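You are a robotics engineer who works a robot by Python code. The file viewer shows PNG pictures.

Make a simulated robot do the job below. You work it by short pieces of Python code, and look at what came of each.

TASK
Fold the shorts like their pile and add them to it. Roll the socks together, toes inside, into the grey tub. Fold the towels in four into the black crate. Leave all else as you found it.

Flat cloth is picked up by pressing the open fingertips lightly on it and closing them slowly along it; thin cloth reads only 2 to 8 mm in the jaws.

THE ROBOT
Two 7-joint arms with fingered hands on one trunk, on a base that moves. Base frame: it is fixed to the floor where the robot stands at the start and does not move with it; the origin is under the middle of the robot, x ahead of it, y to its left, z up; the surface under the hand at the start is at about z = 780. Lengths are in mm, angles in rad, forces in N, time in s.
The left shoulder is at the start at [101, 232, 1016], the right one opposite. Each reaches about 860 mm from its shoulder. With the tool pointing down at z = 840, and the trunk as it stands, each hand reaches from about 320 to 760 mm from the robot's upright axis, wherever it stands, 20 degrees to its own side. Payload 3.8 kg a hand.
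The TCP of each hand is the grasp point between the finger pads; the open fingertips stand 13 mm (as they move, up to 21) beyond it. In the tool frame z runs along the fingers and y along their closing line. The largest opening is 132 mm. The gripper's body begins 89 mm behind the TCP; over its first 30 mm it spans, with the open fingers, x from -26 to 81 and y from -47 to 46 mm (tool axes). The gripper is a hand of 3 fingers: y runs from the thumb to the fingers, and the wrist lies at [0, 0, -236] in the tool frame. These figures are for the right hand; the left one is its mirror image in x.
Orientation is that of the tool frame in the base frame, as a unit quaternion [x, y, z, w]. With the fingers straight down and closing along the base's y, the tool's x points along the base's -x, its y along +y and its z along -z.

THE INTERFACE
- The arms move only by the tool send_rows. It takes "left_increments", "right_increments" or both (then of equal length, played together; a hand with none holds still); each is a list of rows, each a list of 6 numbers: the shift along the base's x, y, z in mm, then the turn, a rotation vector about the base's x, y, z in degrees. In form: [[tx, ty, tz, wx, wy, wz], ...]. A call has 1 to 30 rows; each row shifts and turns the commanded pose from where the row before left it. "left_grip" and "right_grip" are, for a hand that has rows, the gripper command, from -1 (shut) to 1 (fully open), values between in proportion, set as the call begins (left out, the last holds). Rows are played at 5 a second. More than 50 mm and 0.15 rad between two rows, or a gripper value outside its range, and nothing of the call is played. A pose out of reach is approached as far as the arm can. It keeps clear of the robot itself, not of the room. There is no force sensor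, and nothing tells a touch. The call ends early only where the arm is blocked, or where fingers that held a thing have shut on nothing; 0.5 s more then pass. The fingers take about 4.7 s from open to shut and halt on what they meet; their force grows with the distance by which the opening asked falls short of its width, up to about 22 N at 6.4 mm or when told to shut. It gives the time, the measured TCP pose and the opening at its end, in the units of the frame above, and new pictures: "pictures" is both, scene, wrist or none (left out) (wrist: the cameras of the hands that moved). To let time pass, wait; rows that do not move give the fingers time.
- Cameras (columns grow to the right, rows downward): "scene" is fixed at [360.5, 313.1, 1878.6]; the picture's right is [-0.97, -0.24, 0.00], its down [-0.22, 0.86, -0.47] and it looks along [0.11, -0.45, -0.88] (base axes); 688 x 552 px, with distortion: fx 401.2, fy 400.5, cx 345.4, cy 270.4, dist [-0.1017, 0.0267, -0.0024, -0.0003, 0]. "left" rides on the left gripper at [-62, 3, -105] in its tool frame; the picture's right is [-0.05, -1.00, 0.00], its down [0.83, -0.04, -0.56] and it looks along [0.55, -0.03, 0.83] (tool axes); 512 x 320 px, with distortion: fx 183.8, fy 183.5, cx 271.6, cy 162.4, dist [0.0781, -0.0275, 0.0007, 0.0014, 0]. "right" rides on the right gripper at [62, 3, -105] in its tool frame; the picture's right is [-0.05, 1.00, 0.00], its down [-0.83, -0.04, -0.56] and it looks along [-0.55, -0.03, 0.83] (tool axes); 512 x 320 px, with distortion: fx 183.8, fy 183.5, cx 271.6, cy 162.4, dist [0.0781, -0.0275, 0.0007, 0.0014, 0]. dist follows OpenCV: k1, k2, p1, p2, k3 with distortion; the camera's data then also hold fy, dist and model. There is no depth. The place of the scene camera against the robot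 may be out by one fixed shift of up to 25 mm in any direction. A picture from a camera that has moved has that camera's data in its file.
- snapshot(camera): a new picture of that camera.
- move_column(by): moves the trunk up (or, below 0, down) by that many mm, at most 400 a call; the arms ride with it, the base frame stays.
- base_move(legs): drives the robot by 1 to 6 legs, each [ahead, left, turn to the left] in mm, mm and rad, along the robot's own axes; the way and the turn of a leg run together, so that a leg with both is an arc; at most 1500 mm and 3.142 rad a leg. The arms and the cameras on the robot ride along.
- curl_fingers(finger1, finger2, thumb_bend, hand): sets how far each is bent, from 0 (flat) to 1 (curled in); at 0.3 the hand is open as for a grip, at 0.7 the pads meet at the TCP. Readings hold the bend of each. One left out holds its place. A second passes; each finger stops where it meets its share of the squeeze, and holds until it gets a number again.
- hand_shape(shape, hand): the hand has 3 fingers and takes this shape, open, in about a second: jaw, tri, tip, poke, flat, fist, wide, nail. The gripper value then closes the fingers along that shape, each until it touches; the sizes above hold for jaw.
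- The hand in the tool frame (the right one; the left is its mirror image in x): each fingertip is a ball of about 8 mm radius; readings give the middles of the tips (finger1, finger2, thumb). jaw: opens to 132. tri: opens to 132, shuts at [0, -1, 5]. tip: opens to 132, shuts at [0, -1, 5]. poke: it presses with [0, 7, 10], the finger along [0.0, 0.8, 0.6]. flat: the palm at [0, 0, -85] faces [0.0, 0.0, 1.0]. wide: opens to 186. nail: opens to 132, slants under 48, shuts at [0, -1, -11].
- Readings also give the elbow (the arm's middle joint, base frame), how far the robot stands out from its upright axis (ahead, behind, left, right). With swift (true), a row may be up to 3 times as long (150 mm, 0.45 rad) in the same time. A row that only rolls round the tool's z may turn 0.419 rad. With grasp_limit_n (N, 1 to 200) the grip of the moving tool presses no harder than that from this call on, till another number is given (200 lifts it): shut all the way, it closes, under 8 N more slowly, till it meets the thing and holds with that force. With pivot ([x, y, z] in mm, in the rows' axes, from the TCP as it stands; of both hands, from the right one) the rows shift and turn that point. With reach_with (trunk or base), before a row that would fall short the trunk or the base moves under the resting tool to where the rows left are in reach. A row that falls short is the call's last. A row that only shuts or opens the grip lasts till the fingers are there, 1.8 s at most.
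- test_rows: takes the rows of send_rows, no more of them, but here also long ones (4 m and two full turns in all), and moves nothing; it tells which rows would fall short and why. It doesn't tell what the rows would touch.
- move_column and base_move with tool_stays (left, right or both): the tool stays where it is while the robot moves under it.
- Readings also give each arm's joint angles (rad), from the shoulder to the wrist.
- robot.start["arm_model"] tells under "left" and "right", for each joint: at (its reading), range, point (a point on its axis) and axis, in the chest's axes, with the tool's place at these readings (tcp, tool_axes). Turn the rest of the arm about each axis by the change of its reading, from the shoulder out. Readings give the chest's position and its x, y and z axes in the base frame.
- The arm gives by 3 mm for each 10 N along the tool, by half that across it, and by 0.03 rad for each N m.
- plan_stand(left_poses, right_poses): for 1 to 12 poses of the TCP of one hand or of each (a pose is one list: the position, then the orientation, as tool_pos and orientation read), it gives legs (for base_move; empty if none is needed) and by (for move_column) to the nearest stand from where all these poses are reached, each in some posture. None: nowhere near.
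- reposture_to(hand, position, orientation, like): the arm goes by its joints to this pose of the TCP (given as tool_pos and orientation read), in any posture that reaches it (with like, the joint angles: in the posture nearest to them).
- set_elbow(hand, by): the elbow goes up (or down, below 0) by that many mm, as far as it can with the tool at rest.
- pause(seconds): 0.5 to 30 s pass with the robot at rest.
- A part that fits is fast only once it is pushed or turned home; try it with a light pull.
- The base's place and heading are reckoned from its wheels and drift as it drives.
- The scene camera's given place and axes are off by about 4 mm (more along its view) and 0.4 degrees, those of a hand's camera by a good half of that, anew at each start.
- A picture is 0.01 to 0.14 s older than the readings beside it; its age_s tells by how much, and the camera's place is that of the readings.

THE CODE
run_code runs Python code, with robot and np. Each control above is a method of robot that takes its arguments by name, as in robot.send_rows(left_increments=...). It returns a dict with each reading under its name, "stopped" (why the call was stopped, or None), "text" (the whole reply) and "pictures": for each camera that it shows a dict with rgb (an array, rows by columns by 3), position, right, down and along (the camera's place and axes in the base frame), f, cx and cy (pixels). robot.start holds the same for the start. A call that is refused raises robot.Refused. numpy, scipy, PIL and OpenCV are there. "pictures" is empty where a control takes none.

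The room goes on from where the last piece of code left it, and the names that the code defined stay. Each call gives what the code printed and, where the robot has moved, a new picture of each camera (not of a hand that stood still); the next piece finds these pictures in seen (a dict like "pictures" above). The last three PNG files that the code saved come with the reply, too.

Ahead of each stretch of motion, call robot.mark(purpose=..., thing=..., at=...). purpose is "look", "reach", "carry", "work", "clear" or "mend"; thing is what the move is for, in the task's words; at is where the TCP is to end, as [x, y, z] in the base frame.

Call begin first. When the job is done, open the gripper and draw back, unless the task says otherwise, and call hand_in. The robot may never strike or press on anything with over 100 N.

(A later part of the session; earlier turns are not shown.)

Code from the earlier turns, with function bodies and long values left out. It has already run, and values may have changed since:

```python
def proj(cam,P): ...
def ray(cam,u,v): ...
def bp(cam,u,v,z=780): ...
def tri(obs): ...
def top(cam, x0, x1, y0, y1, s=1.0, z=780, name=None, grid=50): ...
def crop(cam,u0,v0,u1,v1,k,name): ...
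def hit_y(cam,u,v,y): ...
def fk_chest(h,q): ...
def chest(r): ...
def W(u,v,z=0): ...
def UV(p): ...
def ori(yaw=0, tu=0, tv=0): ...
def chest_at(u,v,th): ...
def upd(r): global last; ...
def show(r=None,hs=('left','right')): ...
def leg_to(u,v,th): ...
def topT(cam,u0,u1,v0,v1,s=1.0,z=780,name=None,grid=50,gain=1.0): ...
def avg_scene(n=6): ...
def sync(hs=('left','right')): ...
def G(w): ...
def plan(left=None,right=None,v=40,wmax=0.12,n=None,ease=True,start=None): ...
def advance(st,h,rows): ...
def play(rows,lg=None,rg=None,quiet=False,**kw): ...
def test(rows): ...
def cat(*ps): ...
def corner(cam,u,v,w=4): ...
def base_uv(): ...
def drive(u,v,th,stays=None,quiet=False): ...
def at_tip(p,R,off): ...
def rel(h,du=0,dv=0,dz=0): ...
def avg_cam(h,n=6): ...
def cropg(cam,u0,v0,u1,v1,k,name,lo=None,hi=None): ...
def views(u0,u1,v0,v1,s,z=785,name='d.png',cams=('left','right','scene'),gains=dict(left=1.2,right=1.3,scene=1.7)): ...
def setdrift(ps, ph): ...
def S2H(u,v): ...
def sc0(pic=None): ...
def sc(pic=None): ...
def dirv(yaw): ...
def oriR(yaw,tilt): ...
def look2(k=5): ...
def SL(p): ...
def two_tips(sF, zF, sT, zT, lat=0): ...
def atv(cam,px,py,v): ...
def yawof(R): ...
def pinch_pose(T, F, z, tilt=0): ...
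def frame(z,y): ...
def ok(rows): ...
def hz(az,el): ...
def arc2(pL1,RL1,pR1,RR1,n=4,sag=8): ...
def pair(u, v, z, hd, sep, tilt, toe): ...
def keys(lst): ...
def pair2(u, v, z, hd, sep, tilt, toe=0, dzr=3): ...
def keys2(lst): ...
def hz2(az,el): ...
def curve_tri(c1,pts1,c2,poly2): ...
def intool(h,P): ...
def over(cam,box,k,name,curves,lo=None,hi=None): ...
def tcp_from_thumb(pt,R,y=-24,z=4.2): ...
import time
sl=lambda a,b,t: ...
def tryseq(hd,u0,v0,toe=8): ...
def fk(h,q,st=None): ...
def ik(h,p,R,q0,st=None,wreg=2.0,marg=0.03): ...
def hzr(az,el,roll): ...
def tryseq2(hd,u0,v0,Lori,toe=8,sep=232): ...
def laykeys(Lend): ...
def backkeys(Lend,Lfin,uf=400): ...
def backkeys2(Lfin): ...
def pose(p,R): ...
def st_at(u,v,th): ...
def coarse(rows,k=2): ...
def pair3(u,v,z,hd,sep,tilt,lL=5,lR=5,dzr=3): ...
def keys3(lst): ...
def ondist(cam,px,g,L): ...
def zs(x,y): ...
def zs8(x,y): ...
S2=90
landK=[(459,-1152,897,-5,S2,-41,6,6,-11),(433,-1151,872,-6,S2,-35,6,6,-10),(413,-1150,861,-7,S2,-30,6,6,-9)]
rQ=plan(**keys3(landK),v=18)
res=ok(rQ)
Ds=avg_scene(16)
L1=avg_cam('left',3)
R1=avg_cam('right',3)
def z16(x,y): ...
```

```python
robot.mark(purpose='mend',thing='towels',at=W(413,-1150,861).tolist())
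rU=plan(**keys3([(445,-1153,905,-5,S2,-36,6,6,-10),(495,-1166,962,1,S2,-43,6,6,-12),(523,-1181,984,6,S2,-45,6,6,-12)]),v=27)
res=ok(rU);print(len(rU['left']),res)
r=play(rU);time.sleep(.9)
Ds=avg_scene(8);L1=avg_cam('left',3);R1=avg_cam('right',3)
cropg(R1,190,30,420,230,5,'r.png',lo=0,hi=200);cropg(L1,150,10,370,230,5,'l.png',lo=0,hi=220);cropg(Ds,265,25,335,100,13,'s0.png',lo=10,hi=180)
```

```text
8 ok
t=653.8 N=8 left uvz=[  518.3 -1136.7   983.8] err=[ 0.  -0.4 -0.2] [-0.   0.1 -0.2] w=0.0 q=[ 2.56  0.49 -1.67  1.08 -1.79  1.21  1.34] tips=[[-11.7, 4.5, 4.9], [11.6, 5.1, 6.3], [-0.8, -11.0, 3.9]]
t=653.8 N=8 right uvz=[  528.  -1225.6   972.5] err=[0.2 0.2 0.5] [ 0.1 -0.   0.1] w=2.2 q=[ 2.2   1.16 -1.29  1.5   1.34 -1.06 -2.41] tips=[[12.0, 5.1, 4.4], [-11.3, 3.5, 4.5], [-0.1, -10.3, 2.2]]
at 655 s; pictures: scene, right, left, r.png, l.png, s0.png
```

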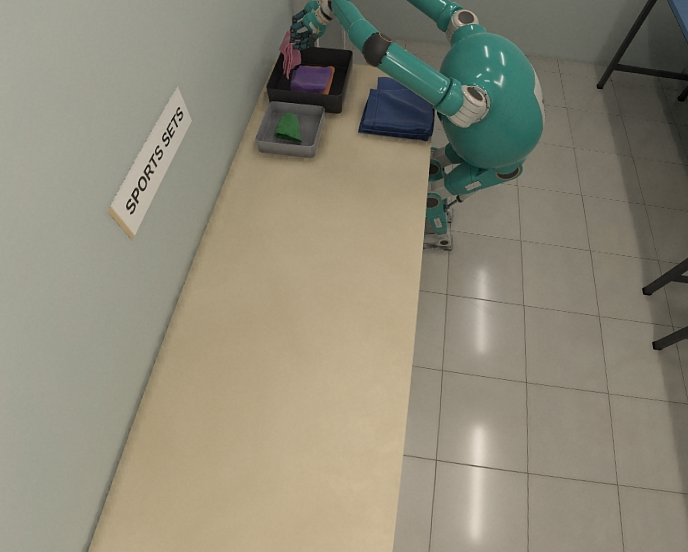

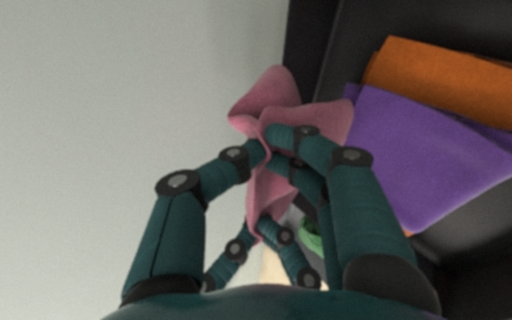

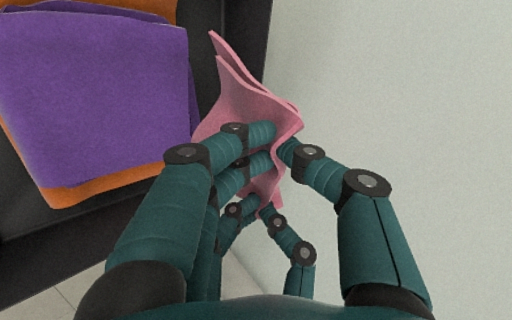

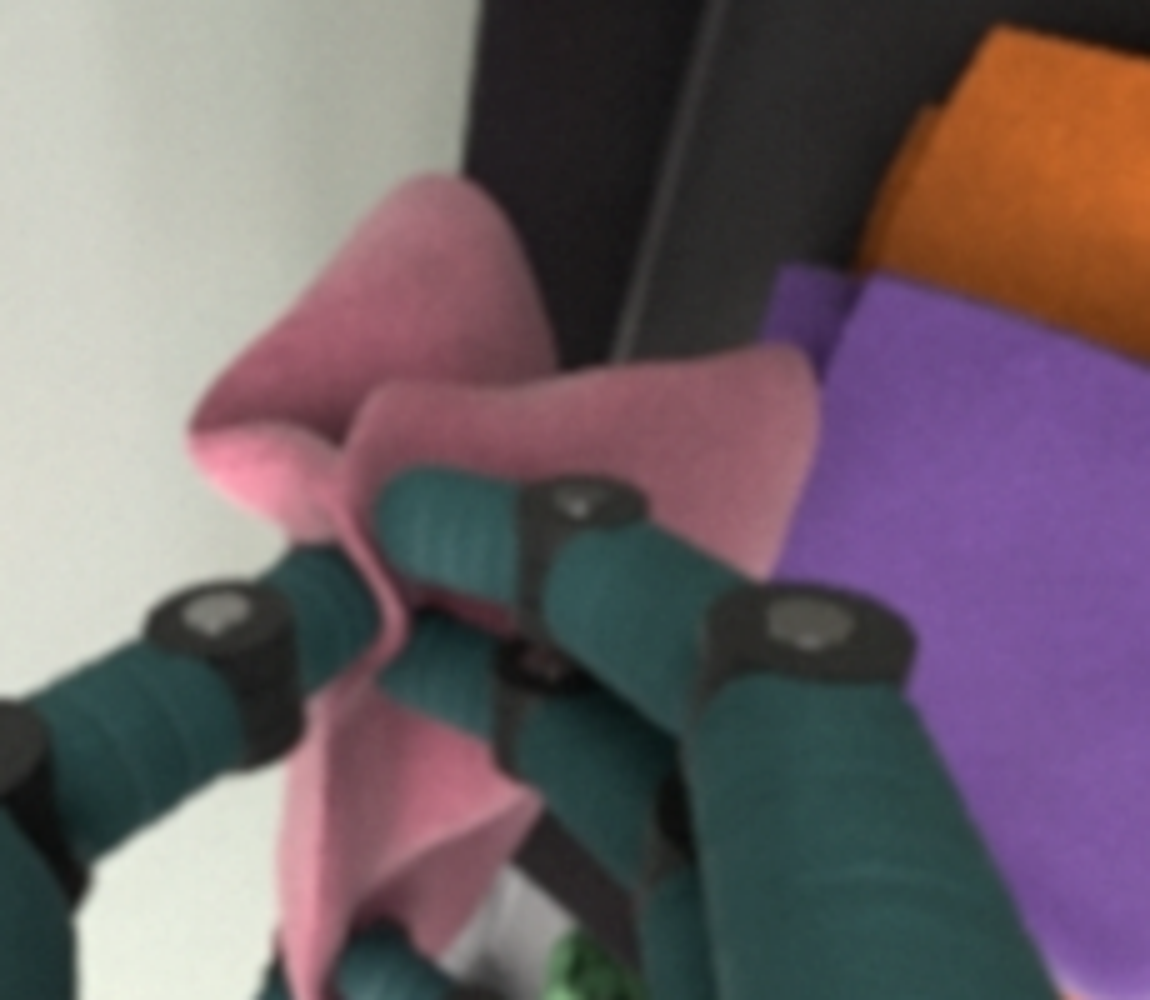

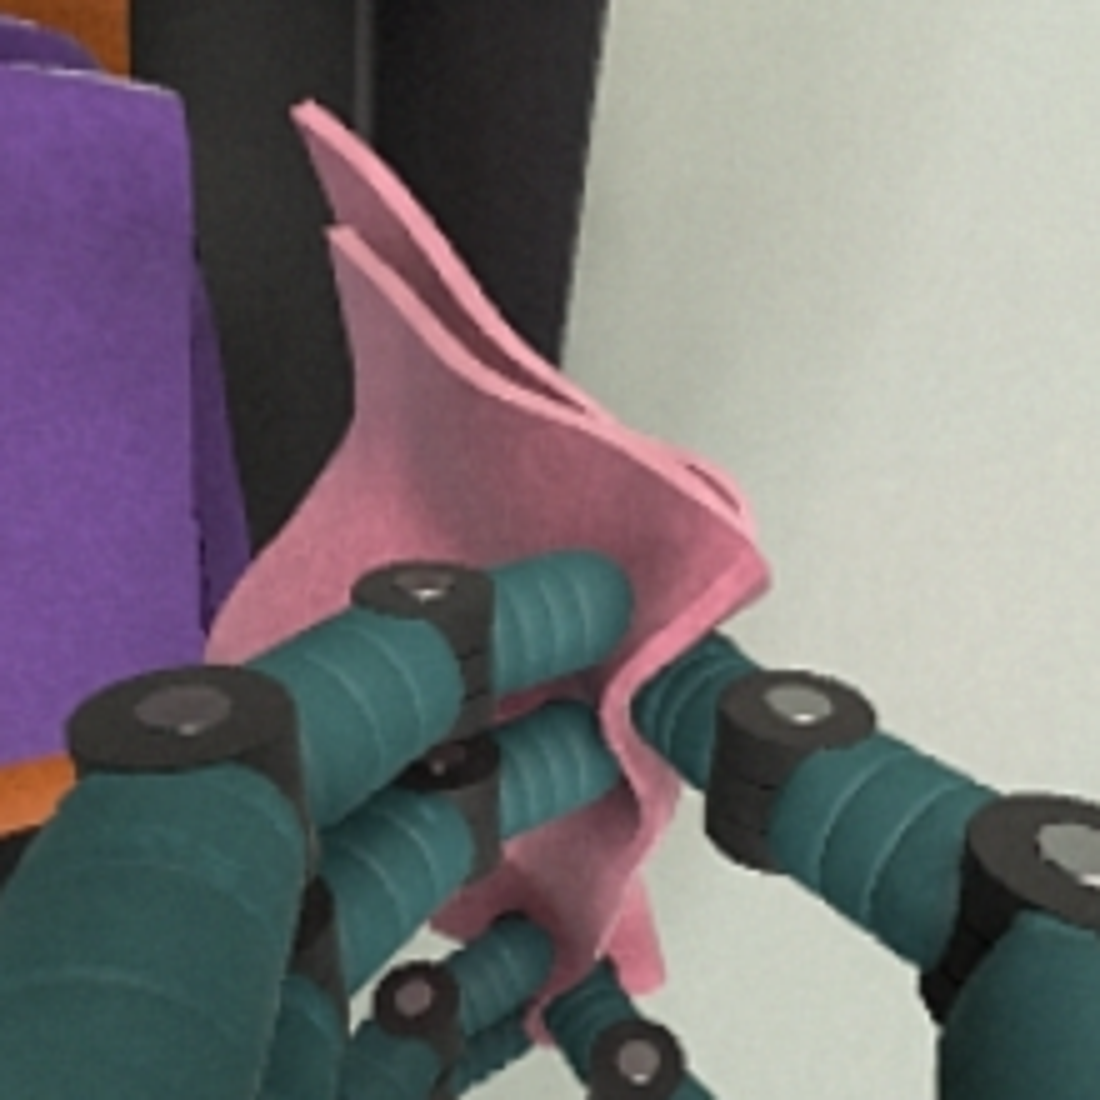

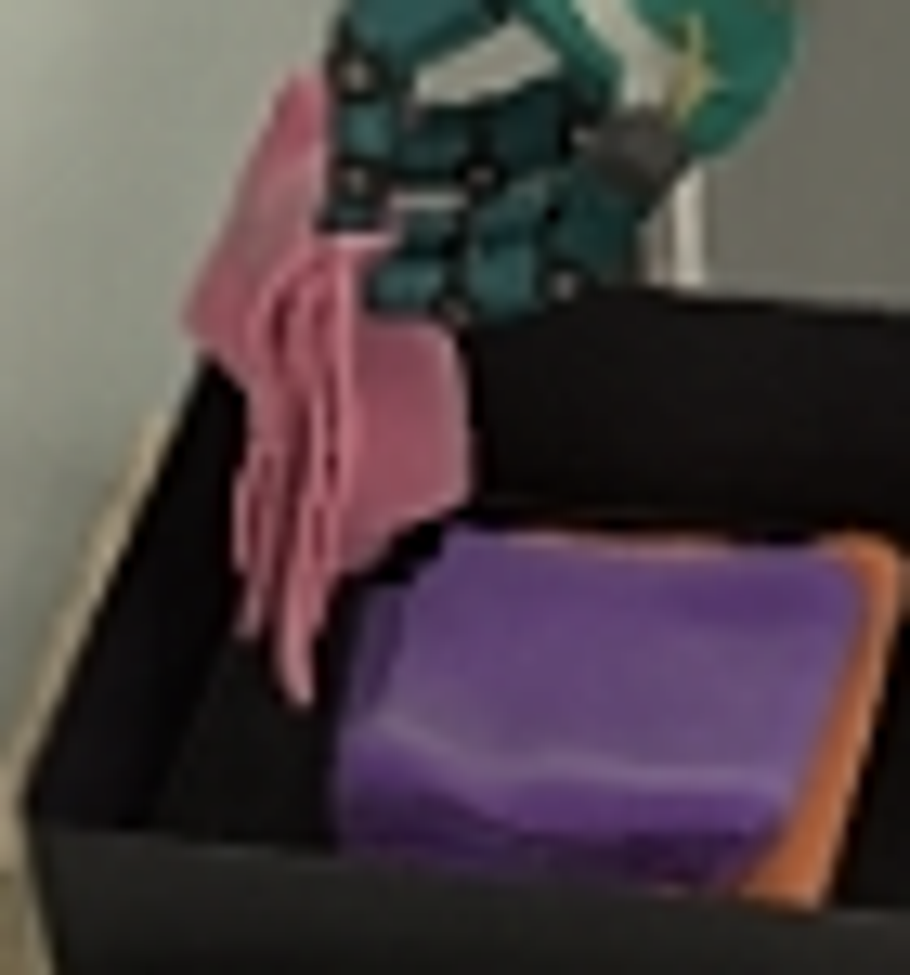

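```python
landK=[(518,-1180,964,6,S2,-45,6,6,-16),(494,-1165,953,0,S2,-46,6,6,-16),(481,-1147,930,-3,S2,-45,6,6,-13),(459,-1146,897,-5,S2,-41,6,6,-11),(433,-1149,872,-6,S2,-35,6,6,-10),(413,-1151,861,-7,S2,-30,6,6,-9)]
rQ=plan(**keys3(landK),v=16)
res=ok(rQ);print(len(rQ['left']),res)
r=play(rQ);time.sleep(.3)
Ds=avg_scene(16);L1=avg_cam('left',3);R1=avg_cam('right',3)
cropg(R1,100,30,340,240,5,'r.png',lo=10,hi=200);cropg(L1,210,20,440,240,5,'l.png',lo=10,hi=220);cropg(Ds,280,50,340,100,16,'s0.png',lo=10,hi=180)
```

```text
14 ok
t=658.2 N=14 left uvz=[  418.9 -1107.2   860. ] err=[ 0.4 -0.9 -1. ] [-0.1  0.1  0.2] w=0.0 q=[ 2.44  0.72 -1.69  1.59 -1.72  1.1   1.39] tips=[[-12.1, 6.3, 5.0], [11.6, 5.1, 6.3], [-0.8, -11.0, 3.9]]
t=658.2 N=14 right uvz=[  407.5 -1196.4   852.6] err=[ 0.  -0.8  0.6] [-0.1 -0.  -0. ] w=2.2 q=[ 2.12  1.17 -1.36  1.9   1.25 -1.29 -1.82] tips=[[12.0, 5.1, 4.4], [-11.3, 3.5, 4.5], [-0.1, -10.3, 2.2]]
at 658 s; pictures: scene, right, left, r.png, l.png, s0.png
```

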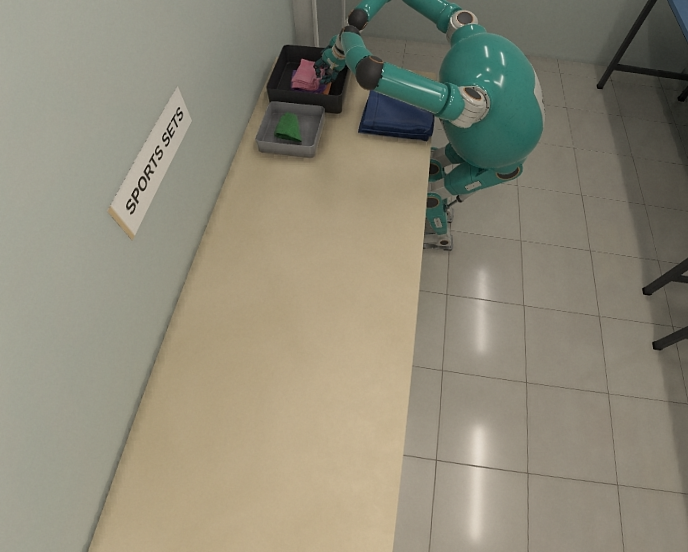

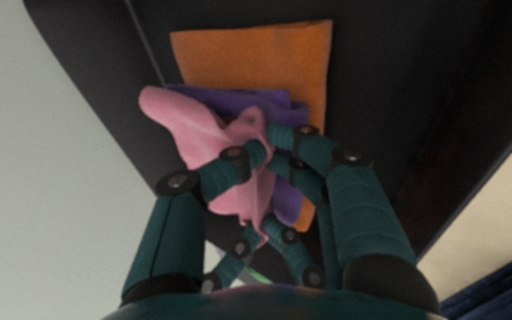

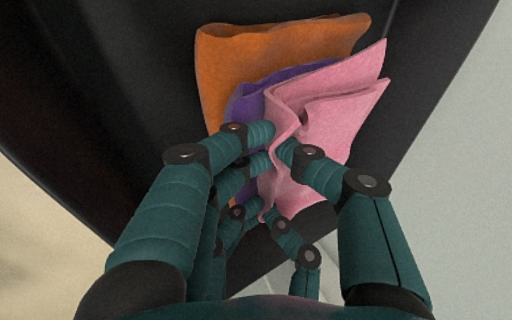

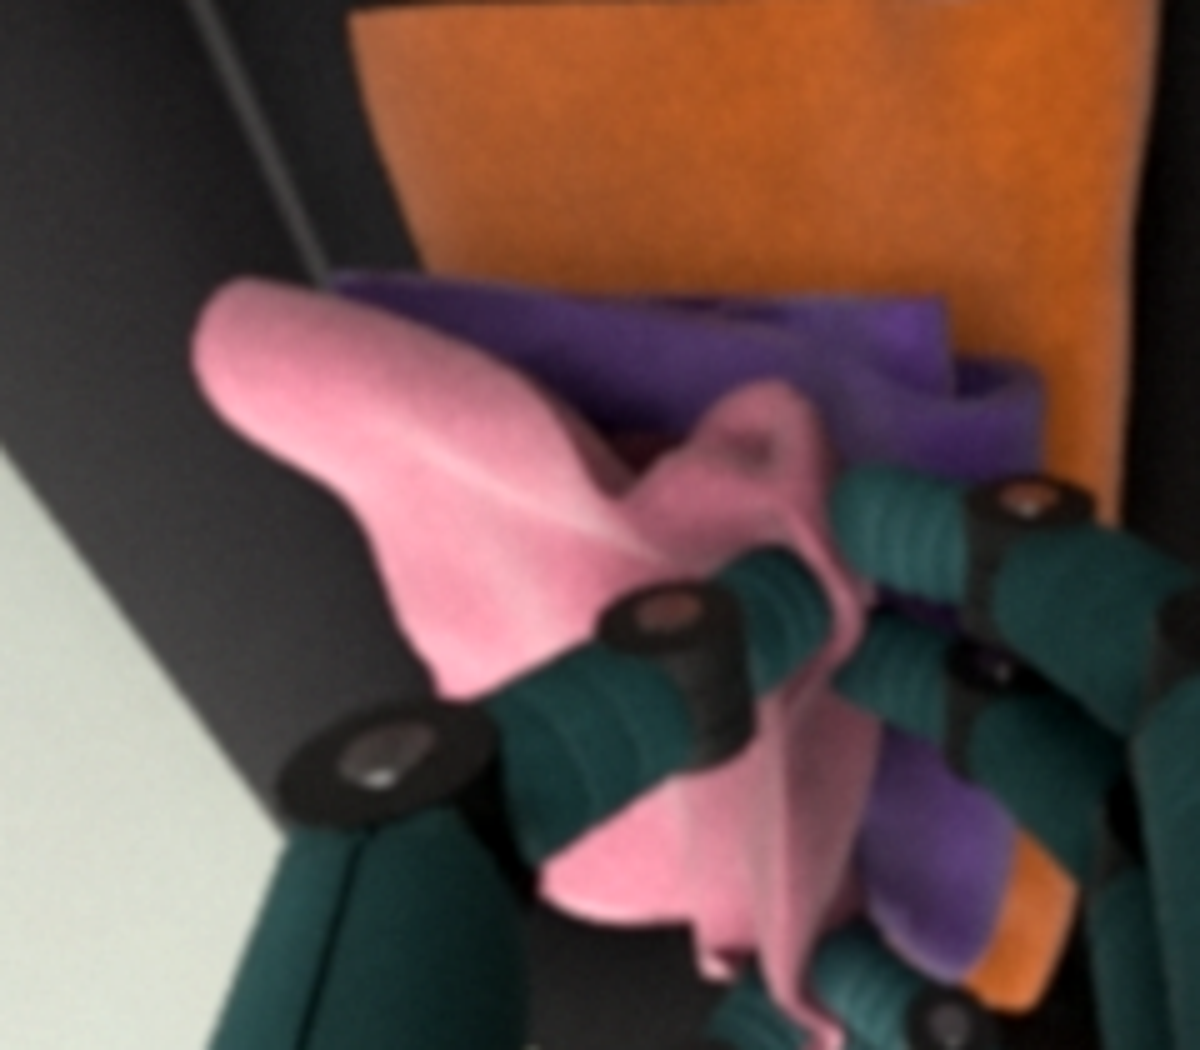

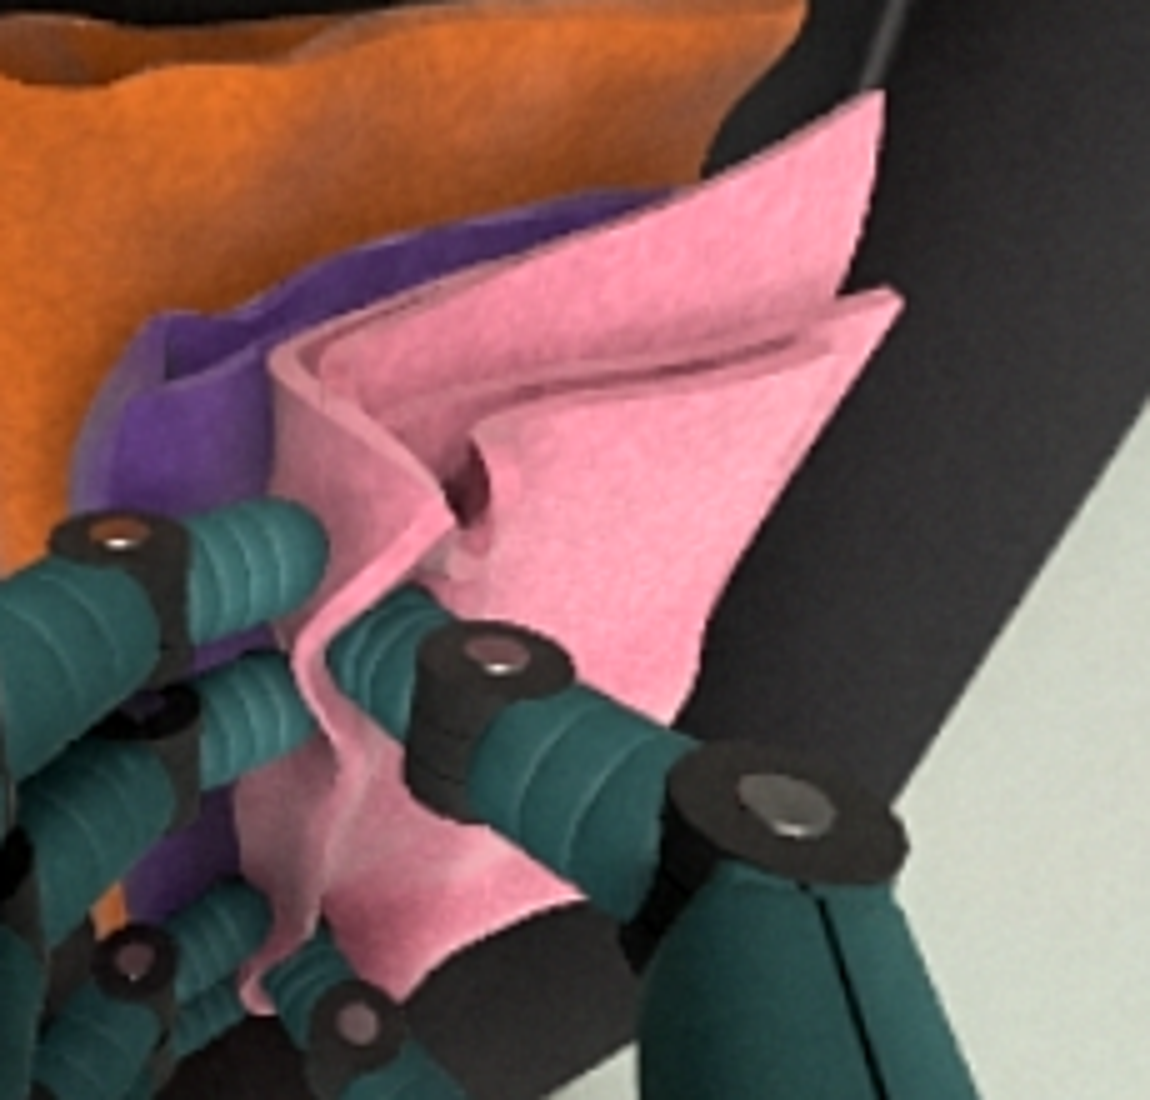

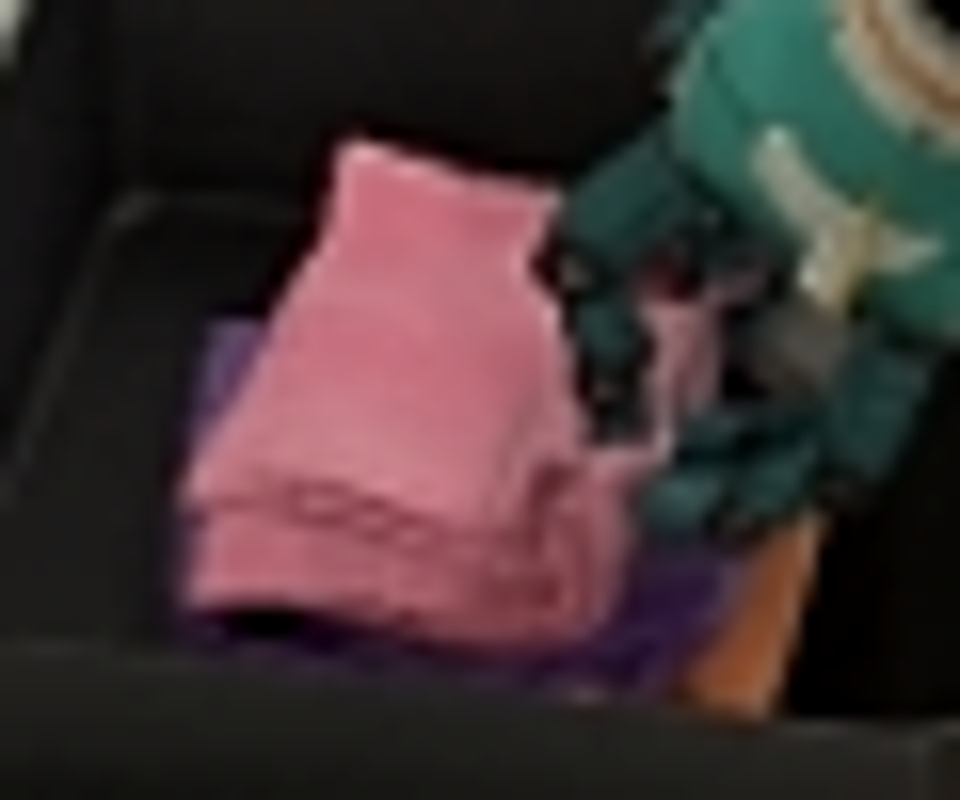

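```python
robot.mark(purpose='clear',thing='towels',at=W(405,-1100,965).tolist())
rO=plan(**keys3([(411,-1151,862,-7,S2,-30,6,6,-9),(404,-1151,886,-7,S2+4,-27,6,6,-7),(410,-1151,960,-6,S2+40,-15,5,5,0)]),v=24)
rO={h:np.r_[np.zeros((3,6)),x] for h,x in rO.items()}
res=ok(rO);print(len(rO['left']),res)
r=play(rO,lg=24,rg=24);time.sleep(.5)
R1=avg_cam('right',6);L1=avg_cam('left',6);Ds=avg_scene(16)
cropg(R1,150,10,350,210,5,'r.png',lo=10,hi=200);cropg(L1,200,10,400,210,5,'l.png',lo=10,hi=220);cropg(Ds,280,50,340,100,16,'s0.png',lo=10,hi=180)
```

```text
10 ok
t=661.3 N=10 left uvz=[  416.4 -1086.9   960.3] err=[-0.4 -0.5  0.3] [-0.3 -0.  -0.3] w=25.3 q=[ 2.52  0.69 -1.54  1.22 -1.31  1.43  1.  ] tips=[[-12.5, 20.2, 4.4], [10.9, 19.9, 4.5], [0.4, -21.0, 4.0]]
t=661.3 N=10 right uvz=[  402.6 -1215.9   960.3] err=[-0.6 -0.2  0.3] [0.1 0.1 0.1] w=24.0 q=[ 2.3   1.12 -1.27  1.54  1.68 -1.59 -2.15] tips=[[12.3, 19.6, 5.5], [-12.1, 19.2, 5.0], [0.3, -20.6, 4.4]]
at 661 s; pictures: scene, right, left, r.png, l.png, s0.png
```

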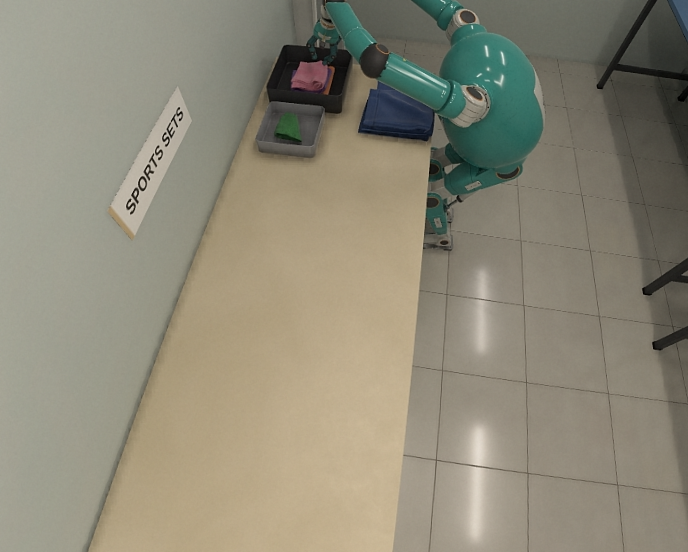

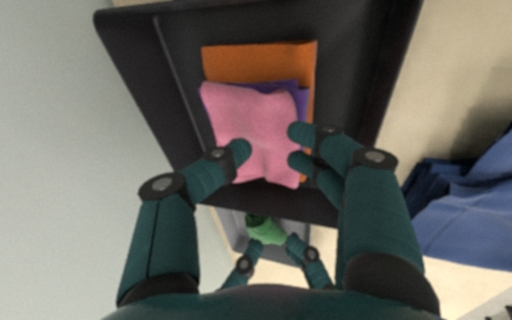

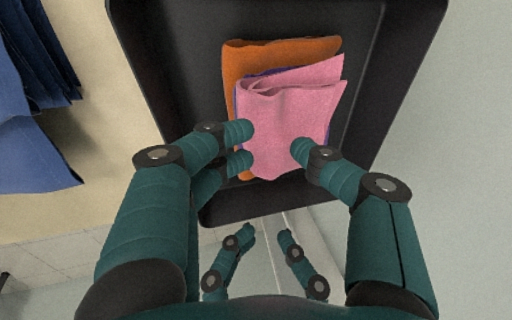

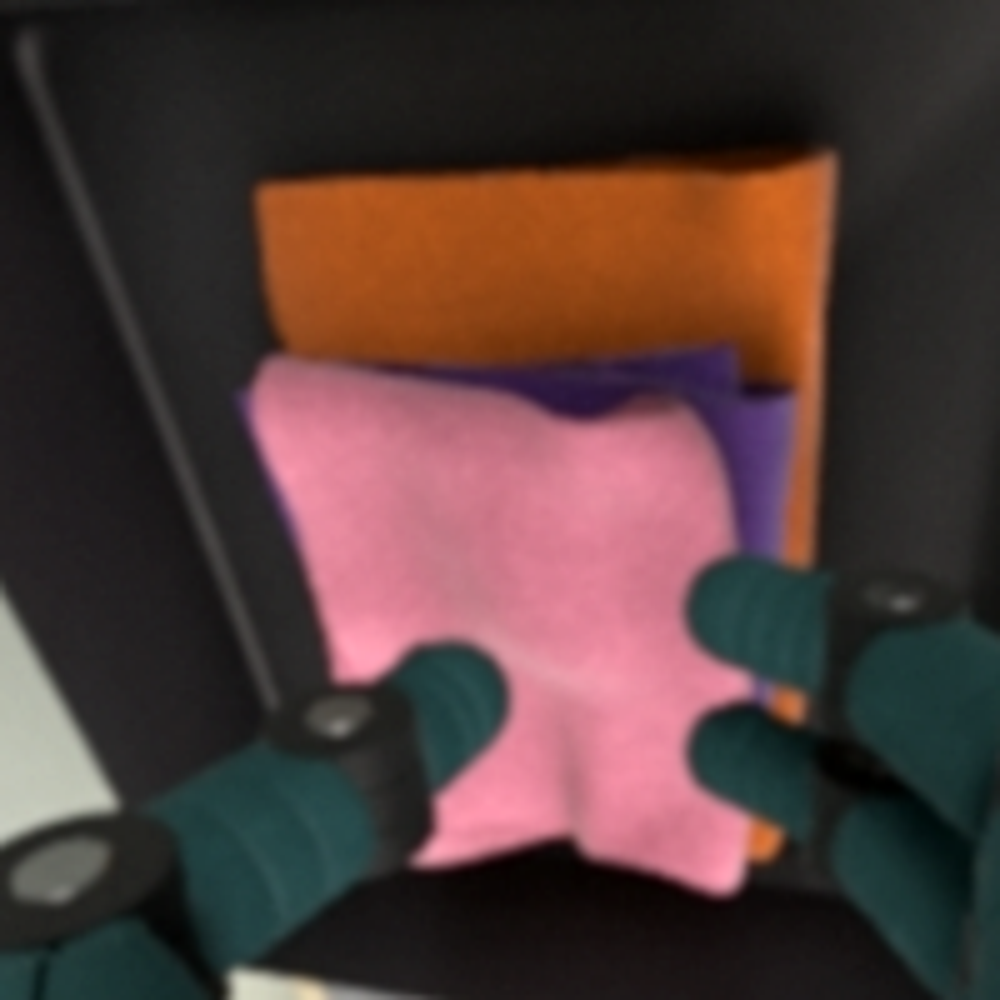

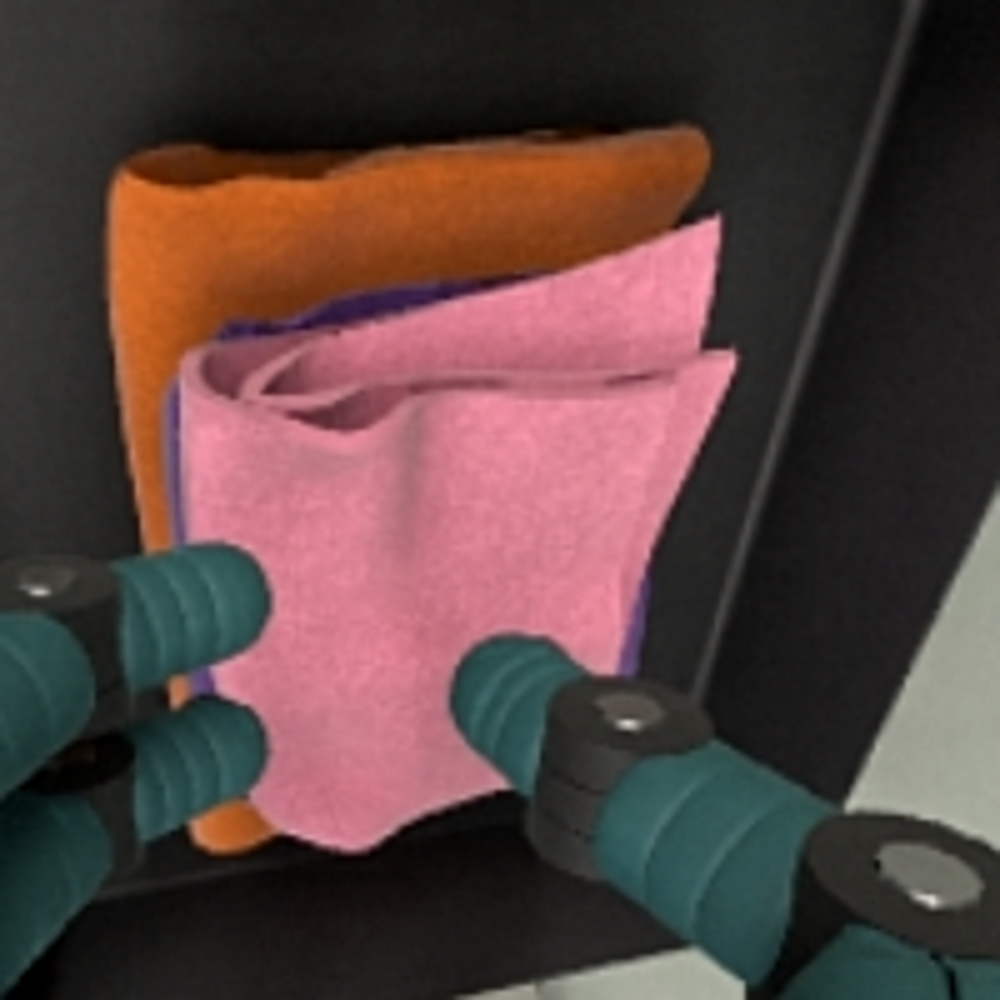

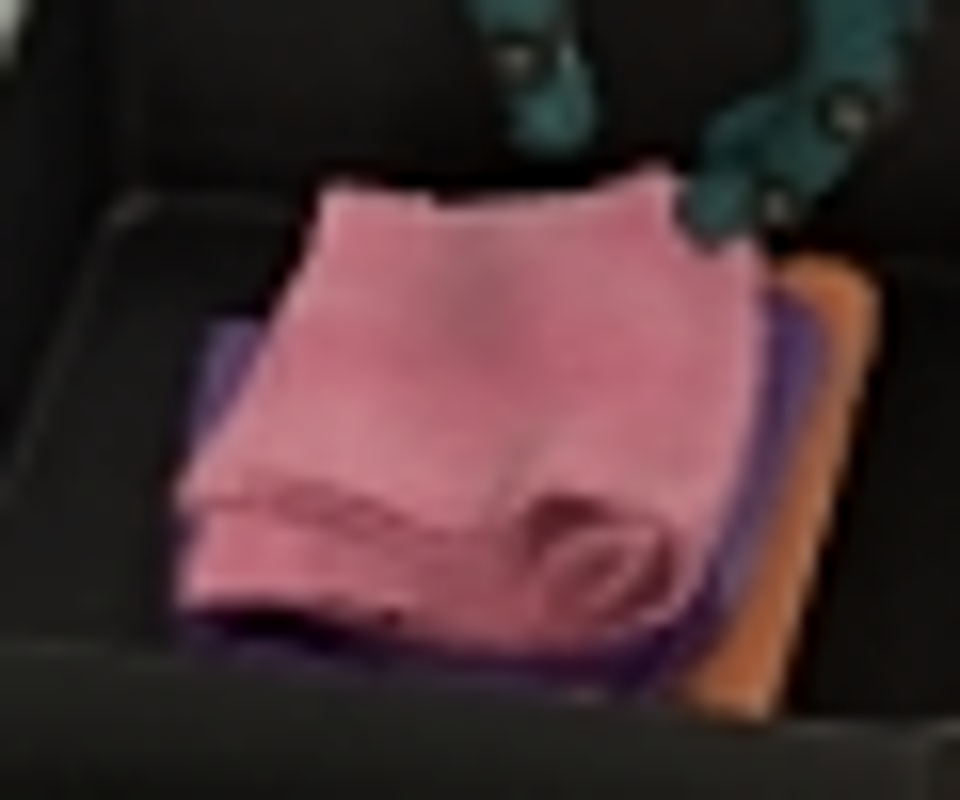

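```python
for nm,o in [('bottom',[(L1,343.5,53),(Ds,*z16(180,603))]),('top inner',[(L1,346.5,80),(Ds,*z16(176,500))]),('top outer',[(L1,334.5,85),(Ds,*z16(230,475))]),('top tube',[(R1,203,84),(Ds,*z16(330,187))]),('fold right',[(R1,285,90),(Ds,*z16(660,170))]),('fold left',[(R1,295,187),(L1,237,82)]),('bulge',[(R1,268,180),(L1,270,95)])]:
    p,e=tri(o);print(nm,UV(p).round(),e)
```

```text
bottom [  544. -1066.   826.] [0.7, 0.7]
top inner [  549. -1095.   835.] [0.5, 0.5]
top outer [  534. -1098.   839.] [2.9, 2.9]
top tube [  532. -1231.   831.] [2.4, 2.4]
fold right [  430. -1220.   848.] [13.4, 13.4]
fold left [  412. -1073.   852.] [3.1, 3.1]
bulge [  449. -1091.   858.] [6.8, 6.8]
at 661 s; pictures: none, as the robot has not moved
```

```python
robot.mark(purpose='clear',thing='towels',at=W(230,-900,1030).tolist())
rE=plan(**keys3([(350,-1115,1005,-5,200,-12,3,3,0),(225,-1050,1030,-3,300,-10,0,0,0)]),v=26)
res=ok(rE);print(len(rE['left']),res)
if res=='ok':
    r=play(rE,lg=132,rg=132);time.sleep(1.5)
    R1=avg_cam('right',4);L1=avg_cam('left',4);Ds=avg_scene(16)
    cropg(R1,0,0,512,320,2,'r.png',lo=0,hi=220);cropg(L1,0,0,512,320,2,'l.png',lo=0,hi=220);cropg(Ds,245,30,445,170,5,'s0.png',lo=5,hi=200)
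```

```text
13 ok
t=664.3 N=13 left uvz=[ 232.6 -900.2 1029.9] err=[-0.2  0.  -0.1] [ 0.  -0.2  0. ] w=131.8 q=[ 2.7   1.33 -1.4   2.01 -1.07  1.72  1.3 ] tips=[[-11.9, 73.4, 4.7], [11.9, 73.9, 5.0], [-0.2, -74.8, 4.0]]
t=664.3 N=13 right uvz=[  217.2 -1200.8  1030.5] err=[ 0.1 -1.   0.5] [ 0.3 -0.3  0. ] w=130.9 q=[ 2.52  1.27 -1.16  2.    2.02 -1.82 -1.77] tips=[[12.2, 74.1, 5.2], [-11.9, 74.1, 4.5], [-0.2, -75.1, 3.4]]
at 664 s; pictures: scene, right, left, r.png, l.png, s0.png
```

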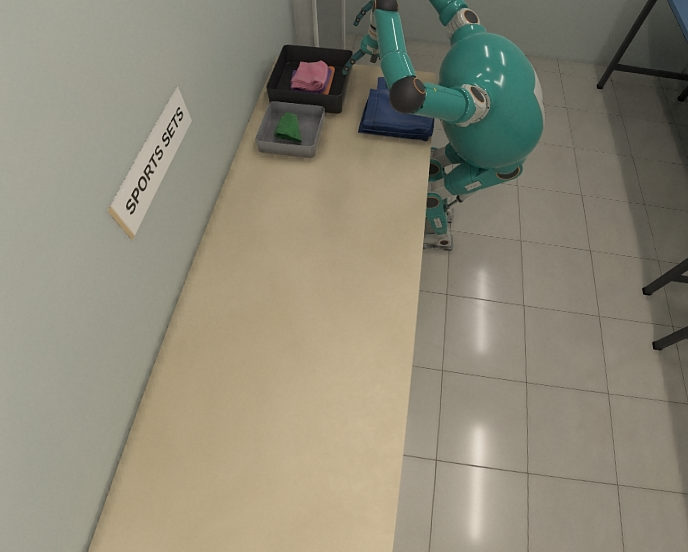

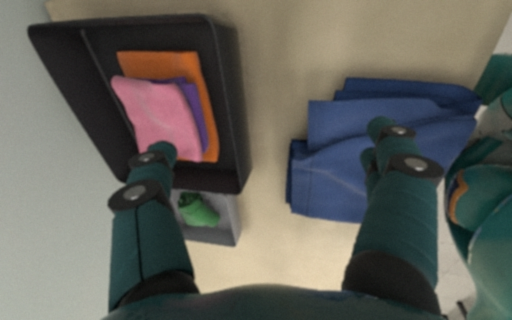

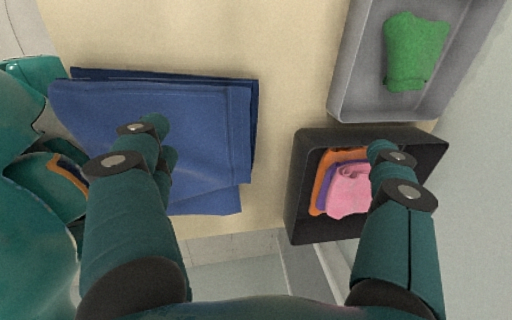

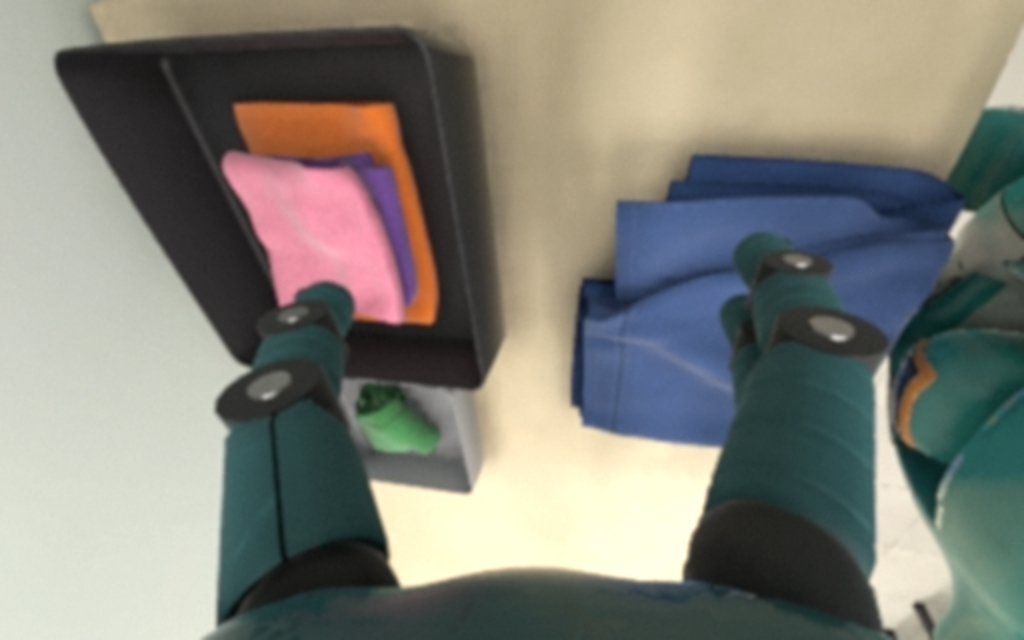

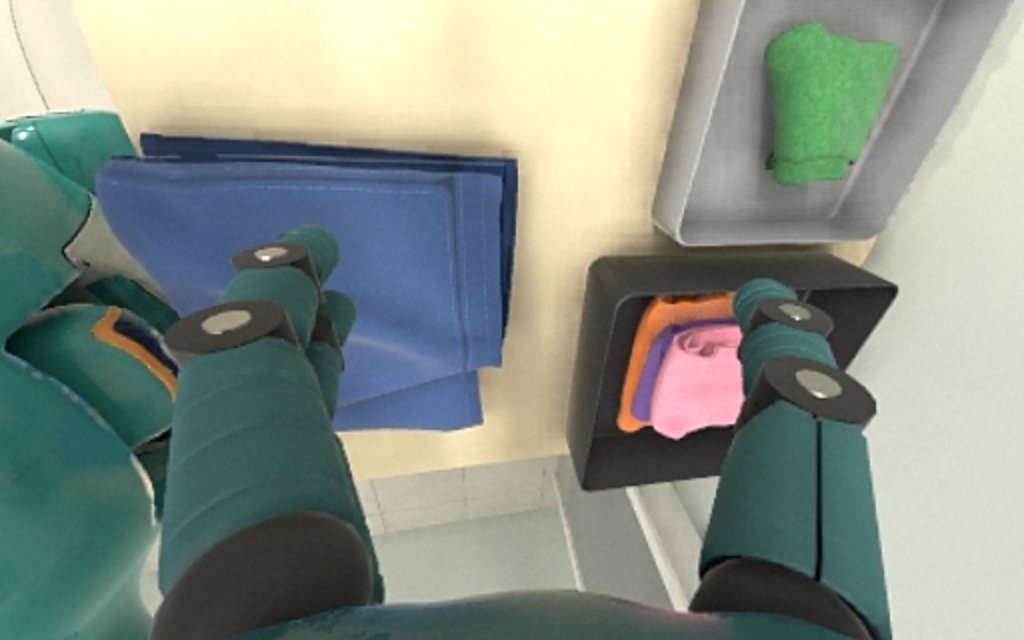

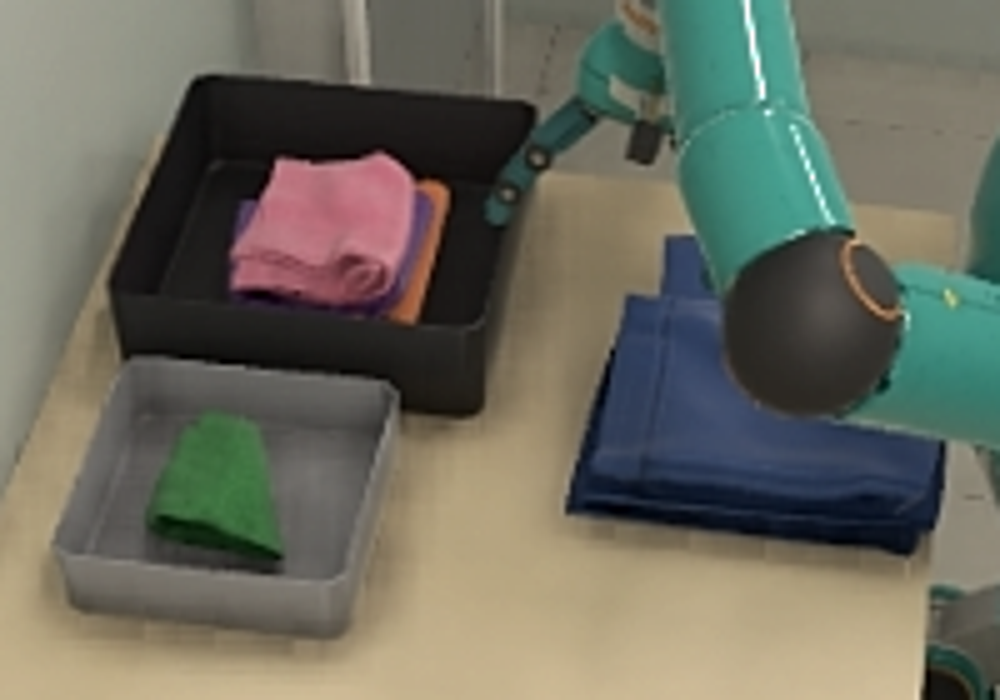

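```python
from PIL import Image
r = robot.snapshot(camera="scene")
im = Image.fromarray(r["pictures"]["scene"]["rgb"])
im = im.resize((im.width*2, im.height*2), Image.LANCZOS)
im.save("final_scene.png")
print(r["text"][:1500])
for c in ("left","right"):
    r = robot.snapshot(camera=c)
    im = Image.fromarray(r["pictures"][c]["rgb"])
    im = im.resize((im.width*2, im.height*2), Image.LANCZOS)
    im.save(f"final_{c}.png")
```

```text
taken
at 664 s; pictures: final_scene.png, final_left.png, final_right.png
```

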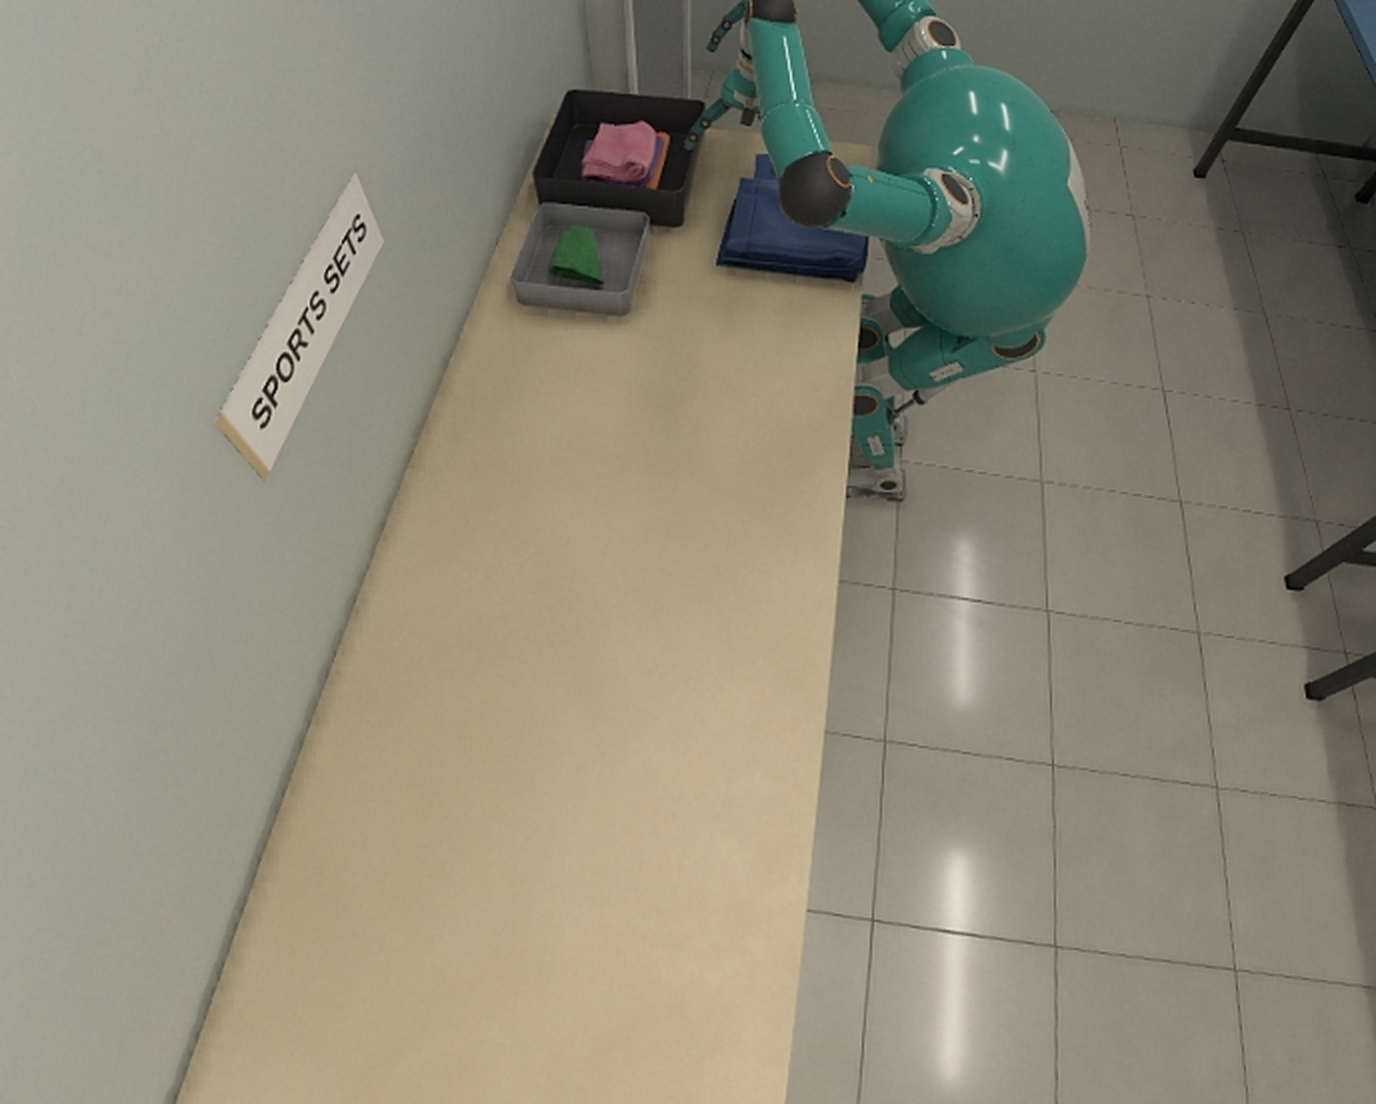

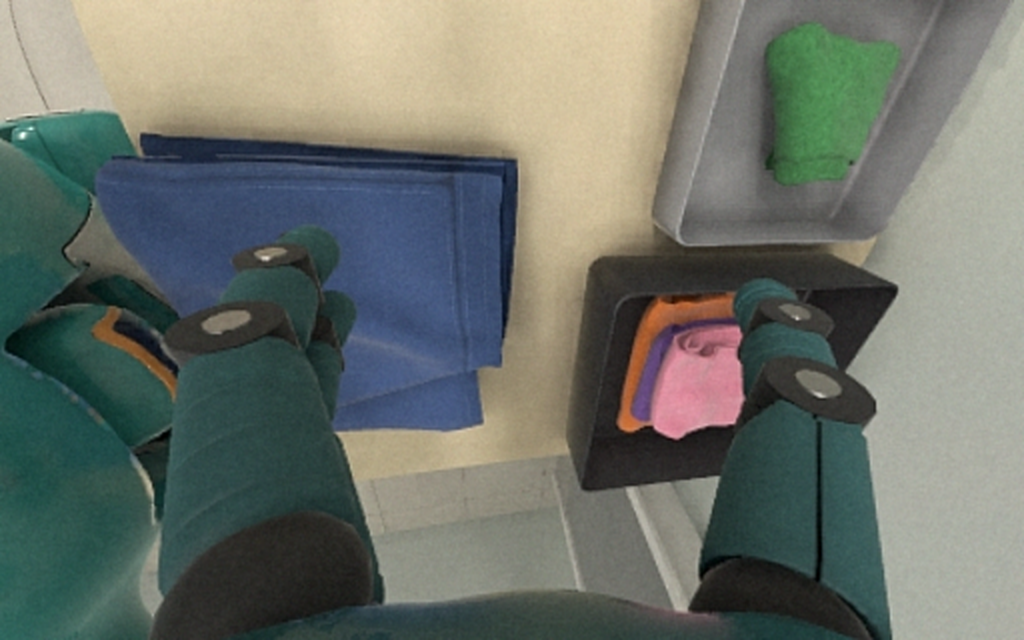

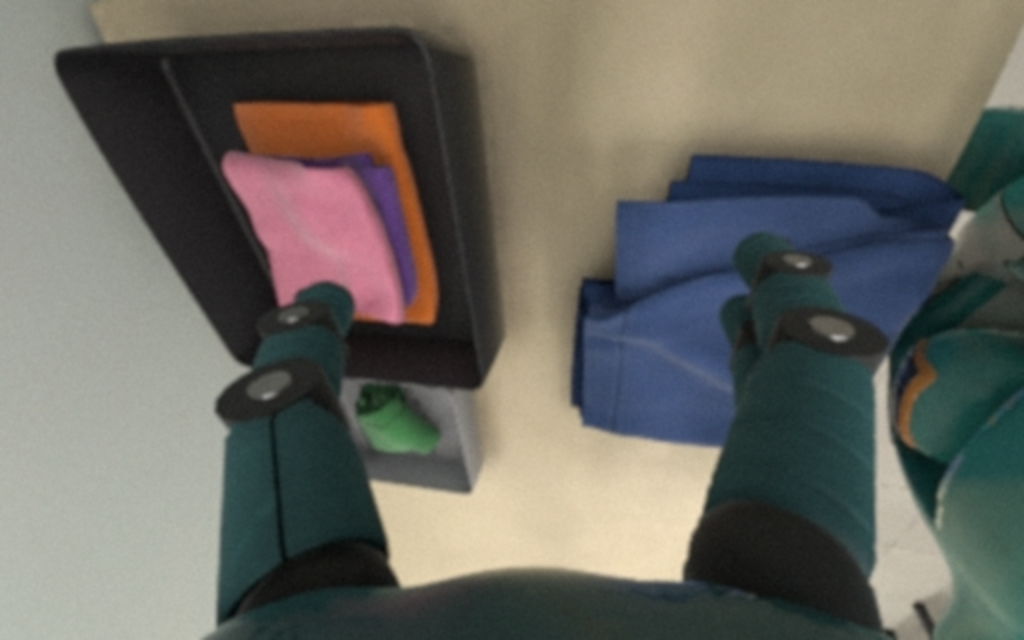

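Request:
hand_in()

```text
Handed in.
```

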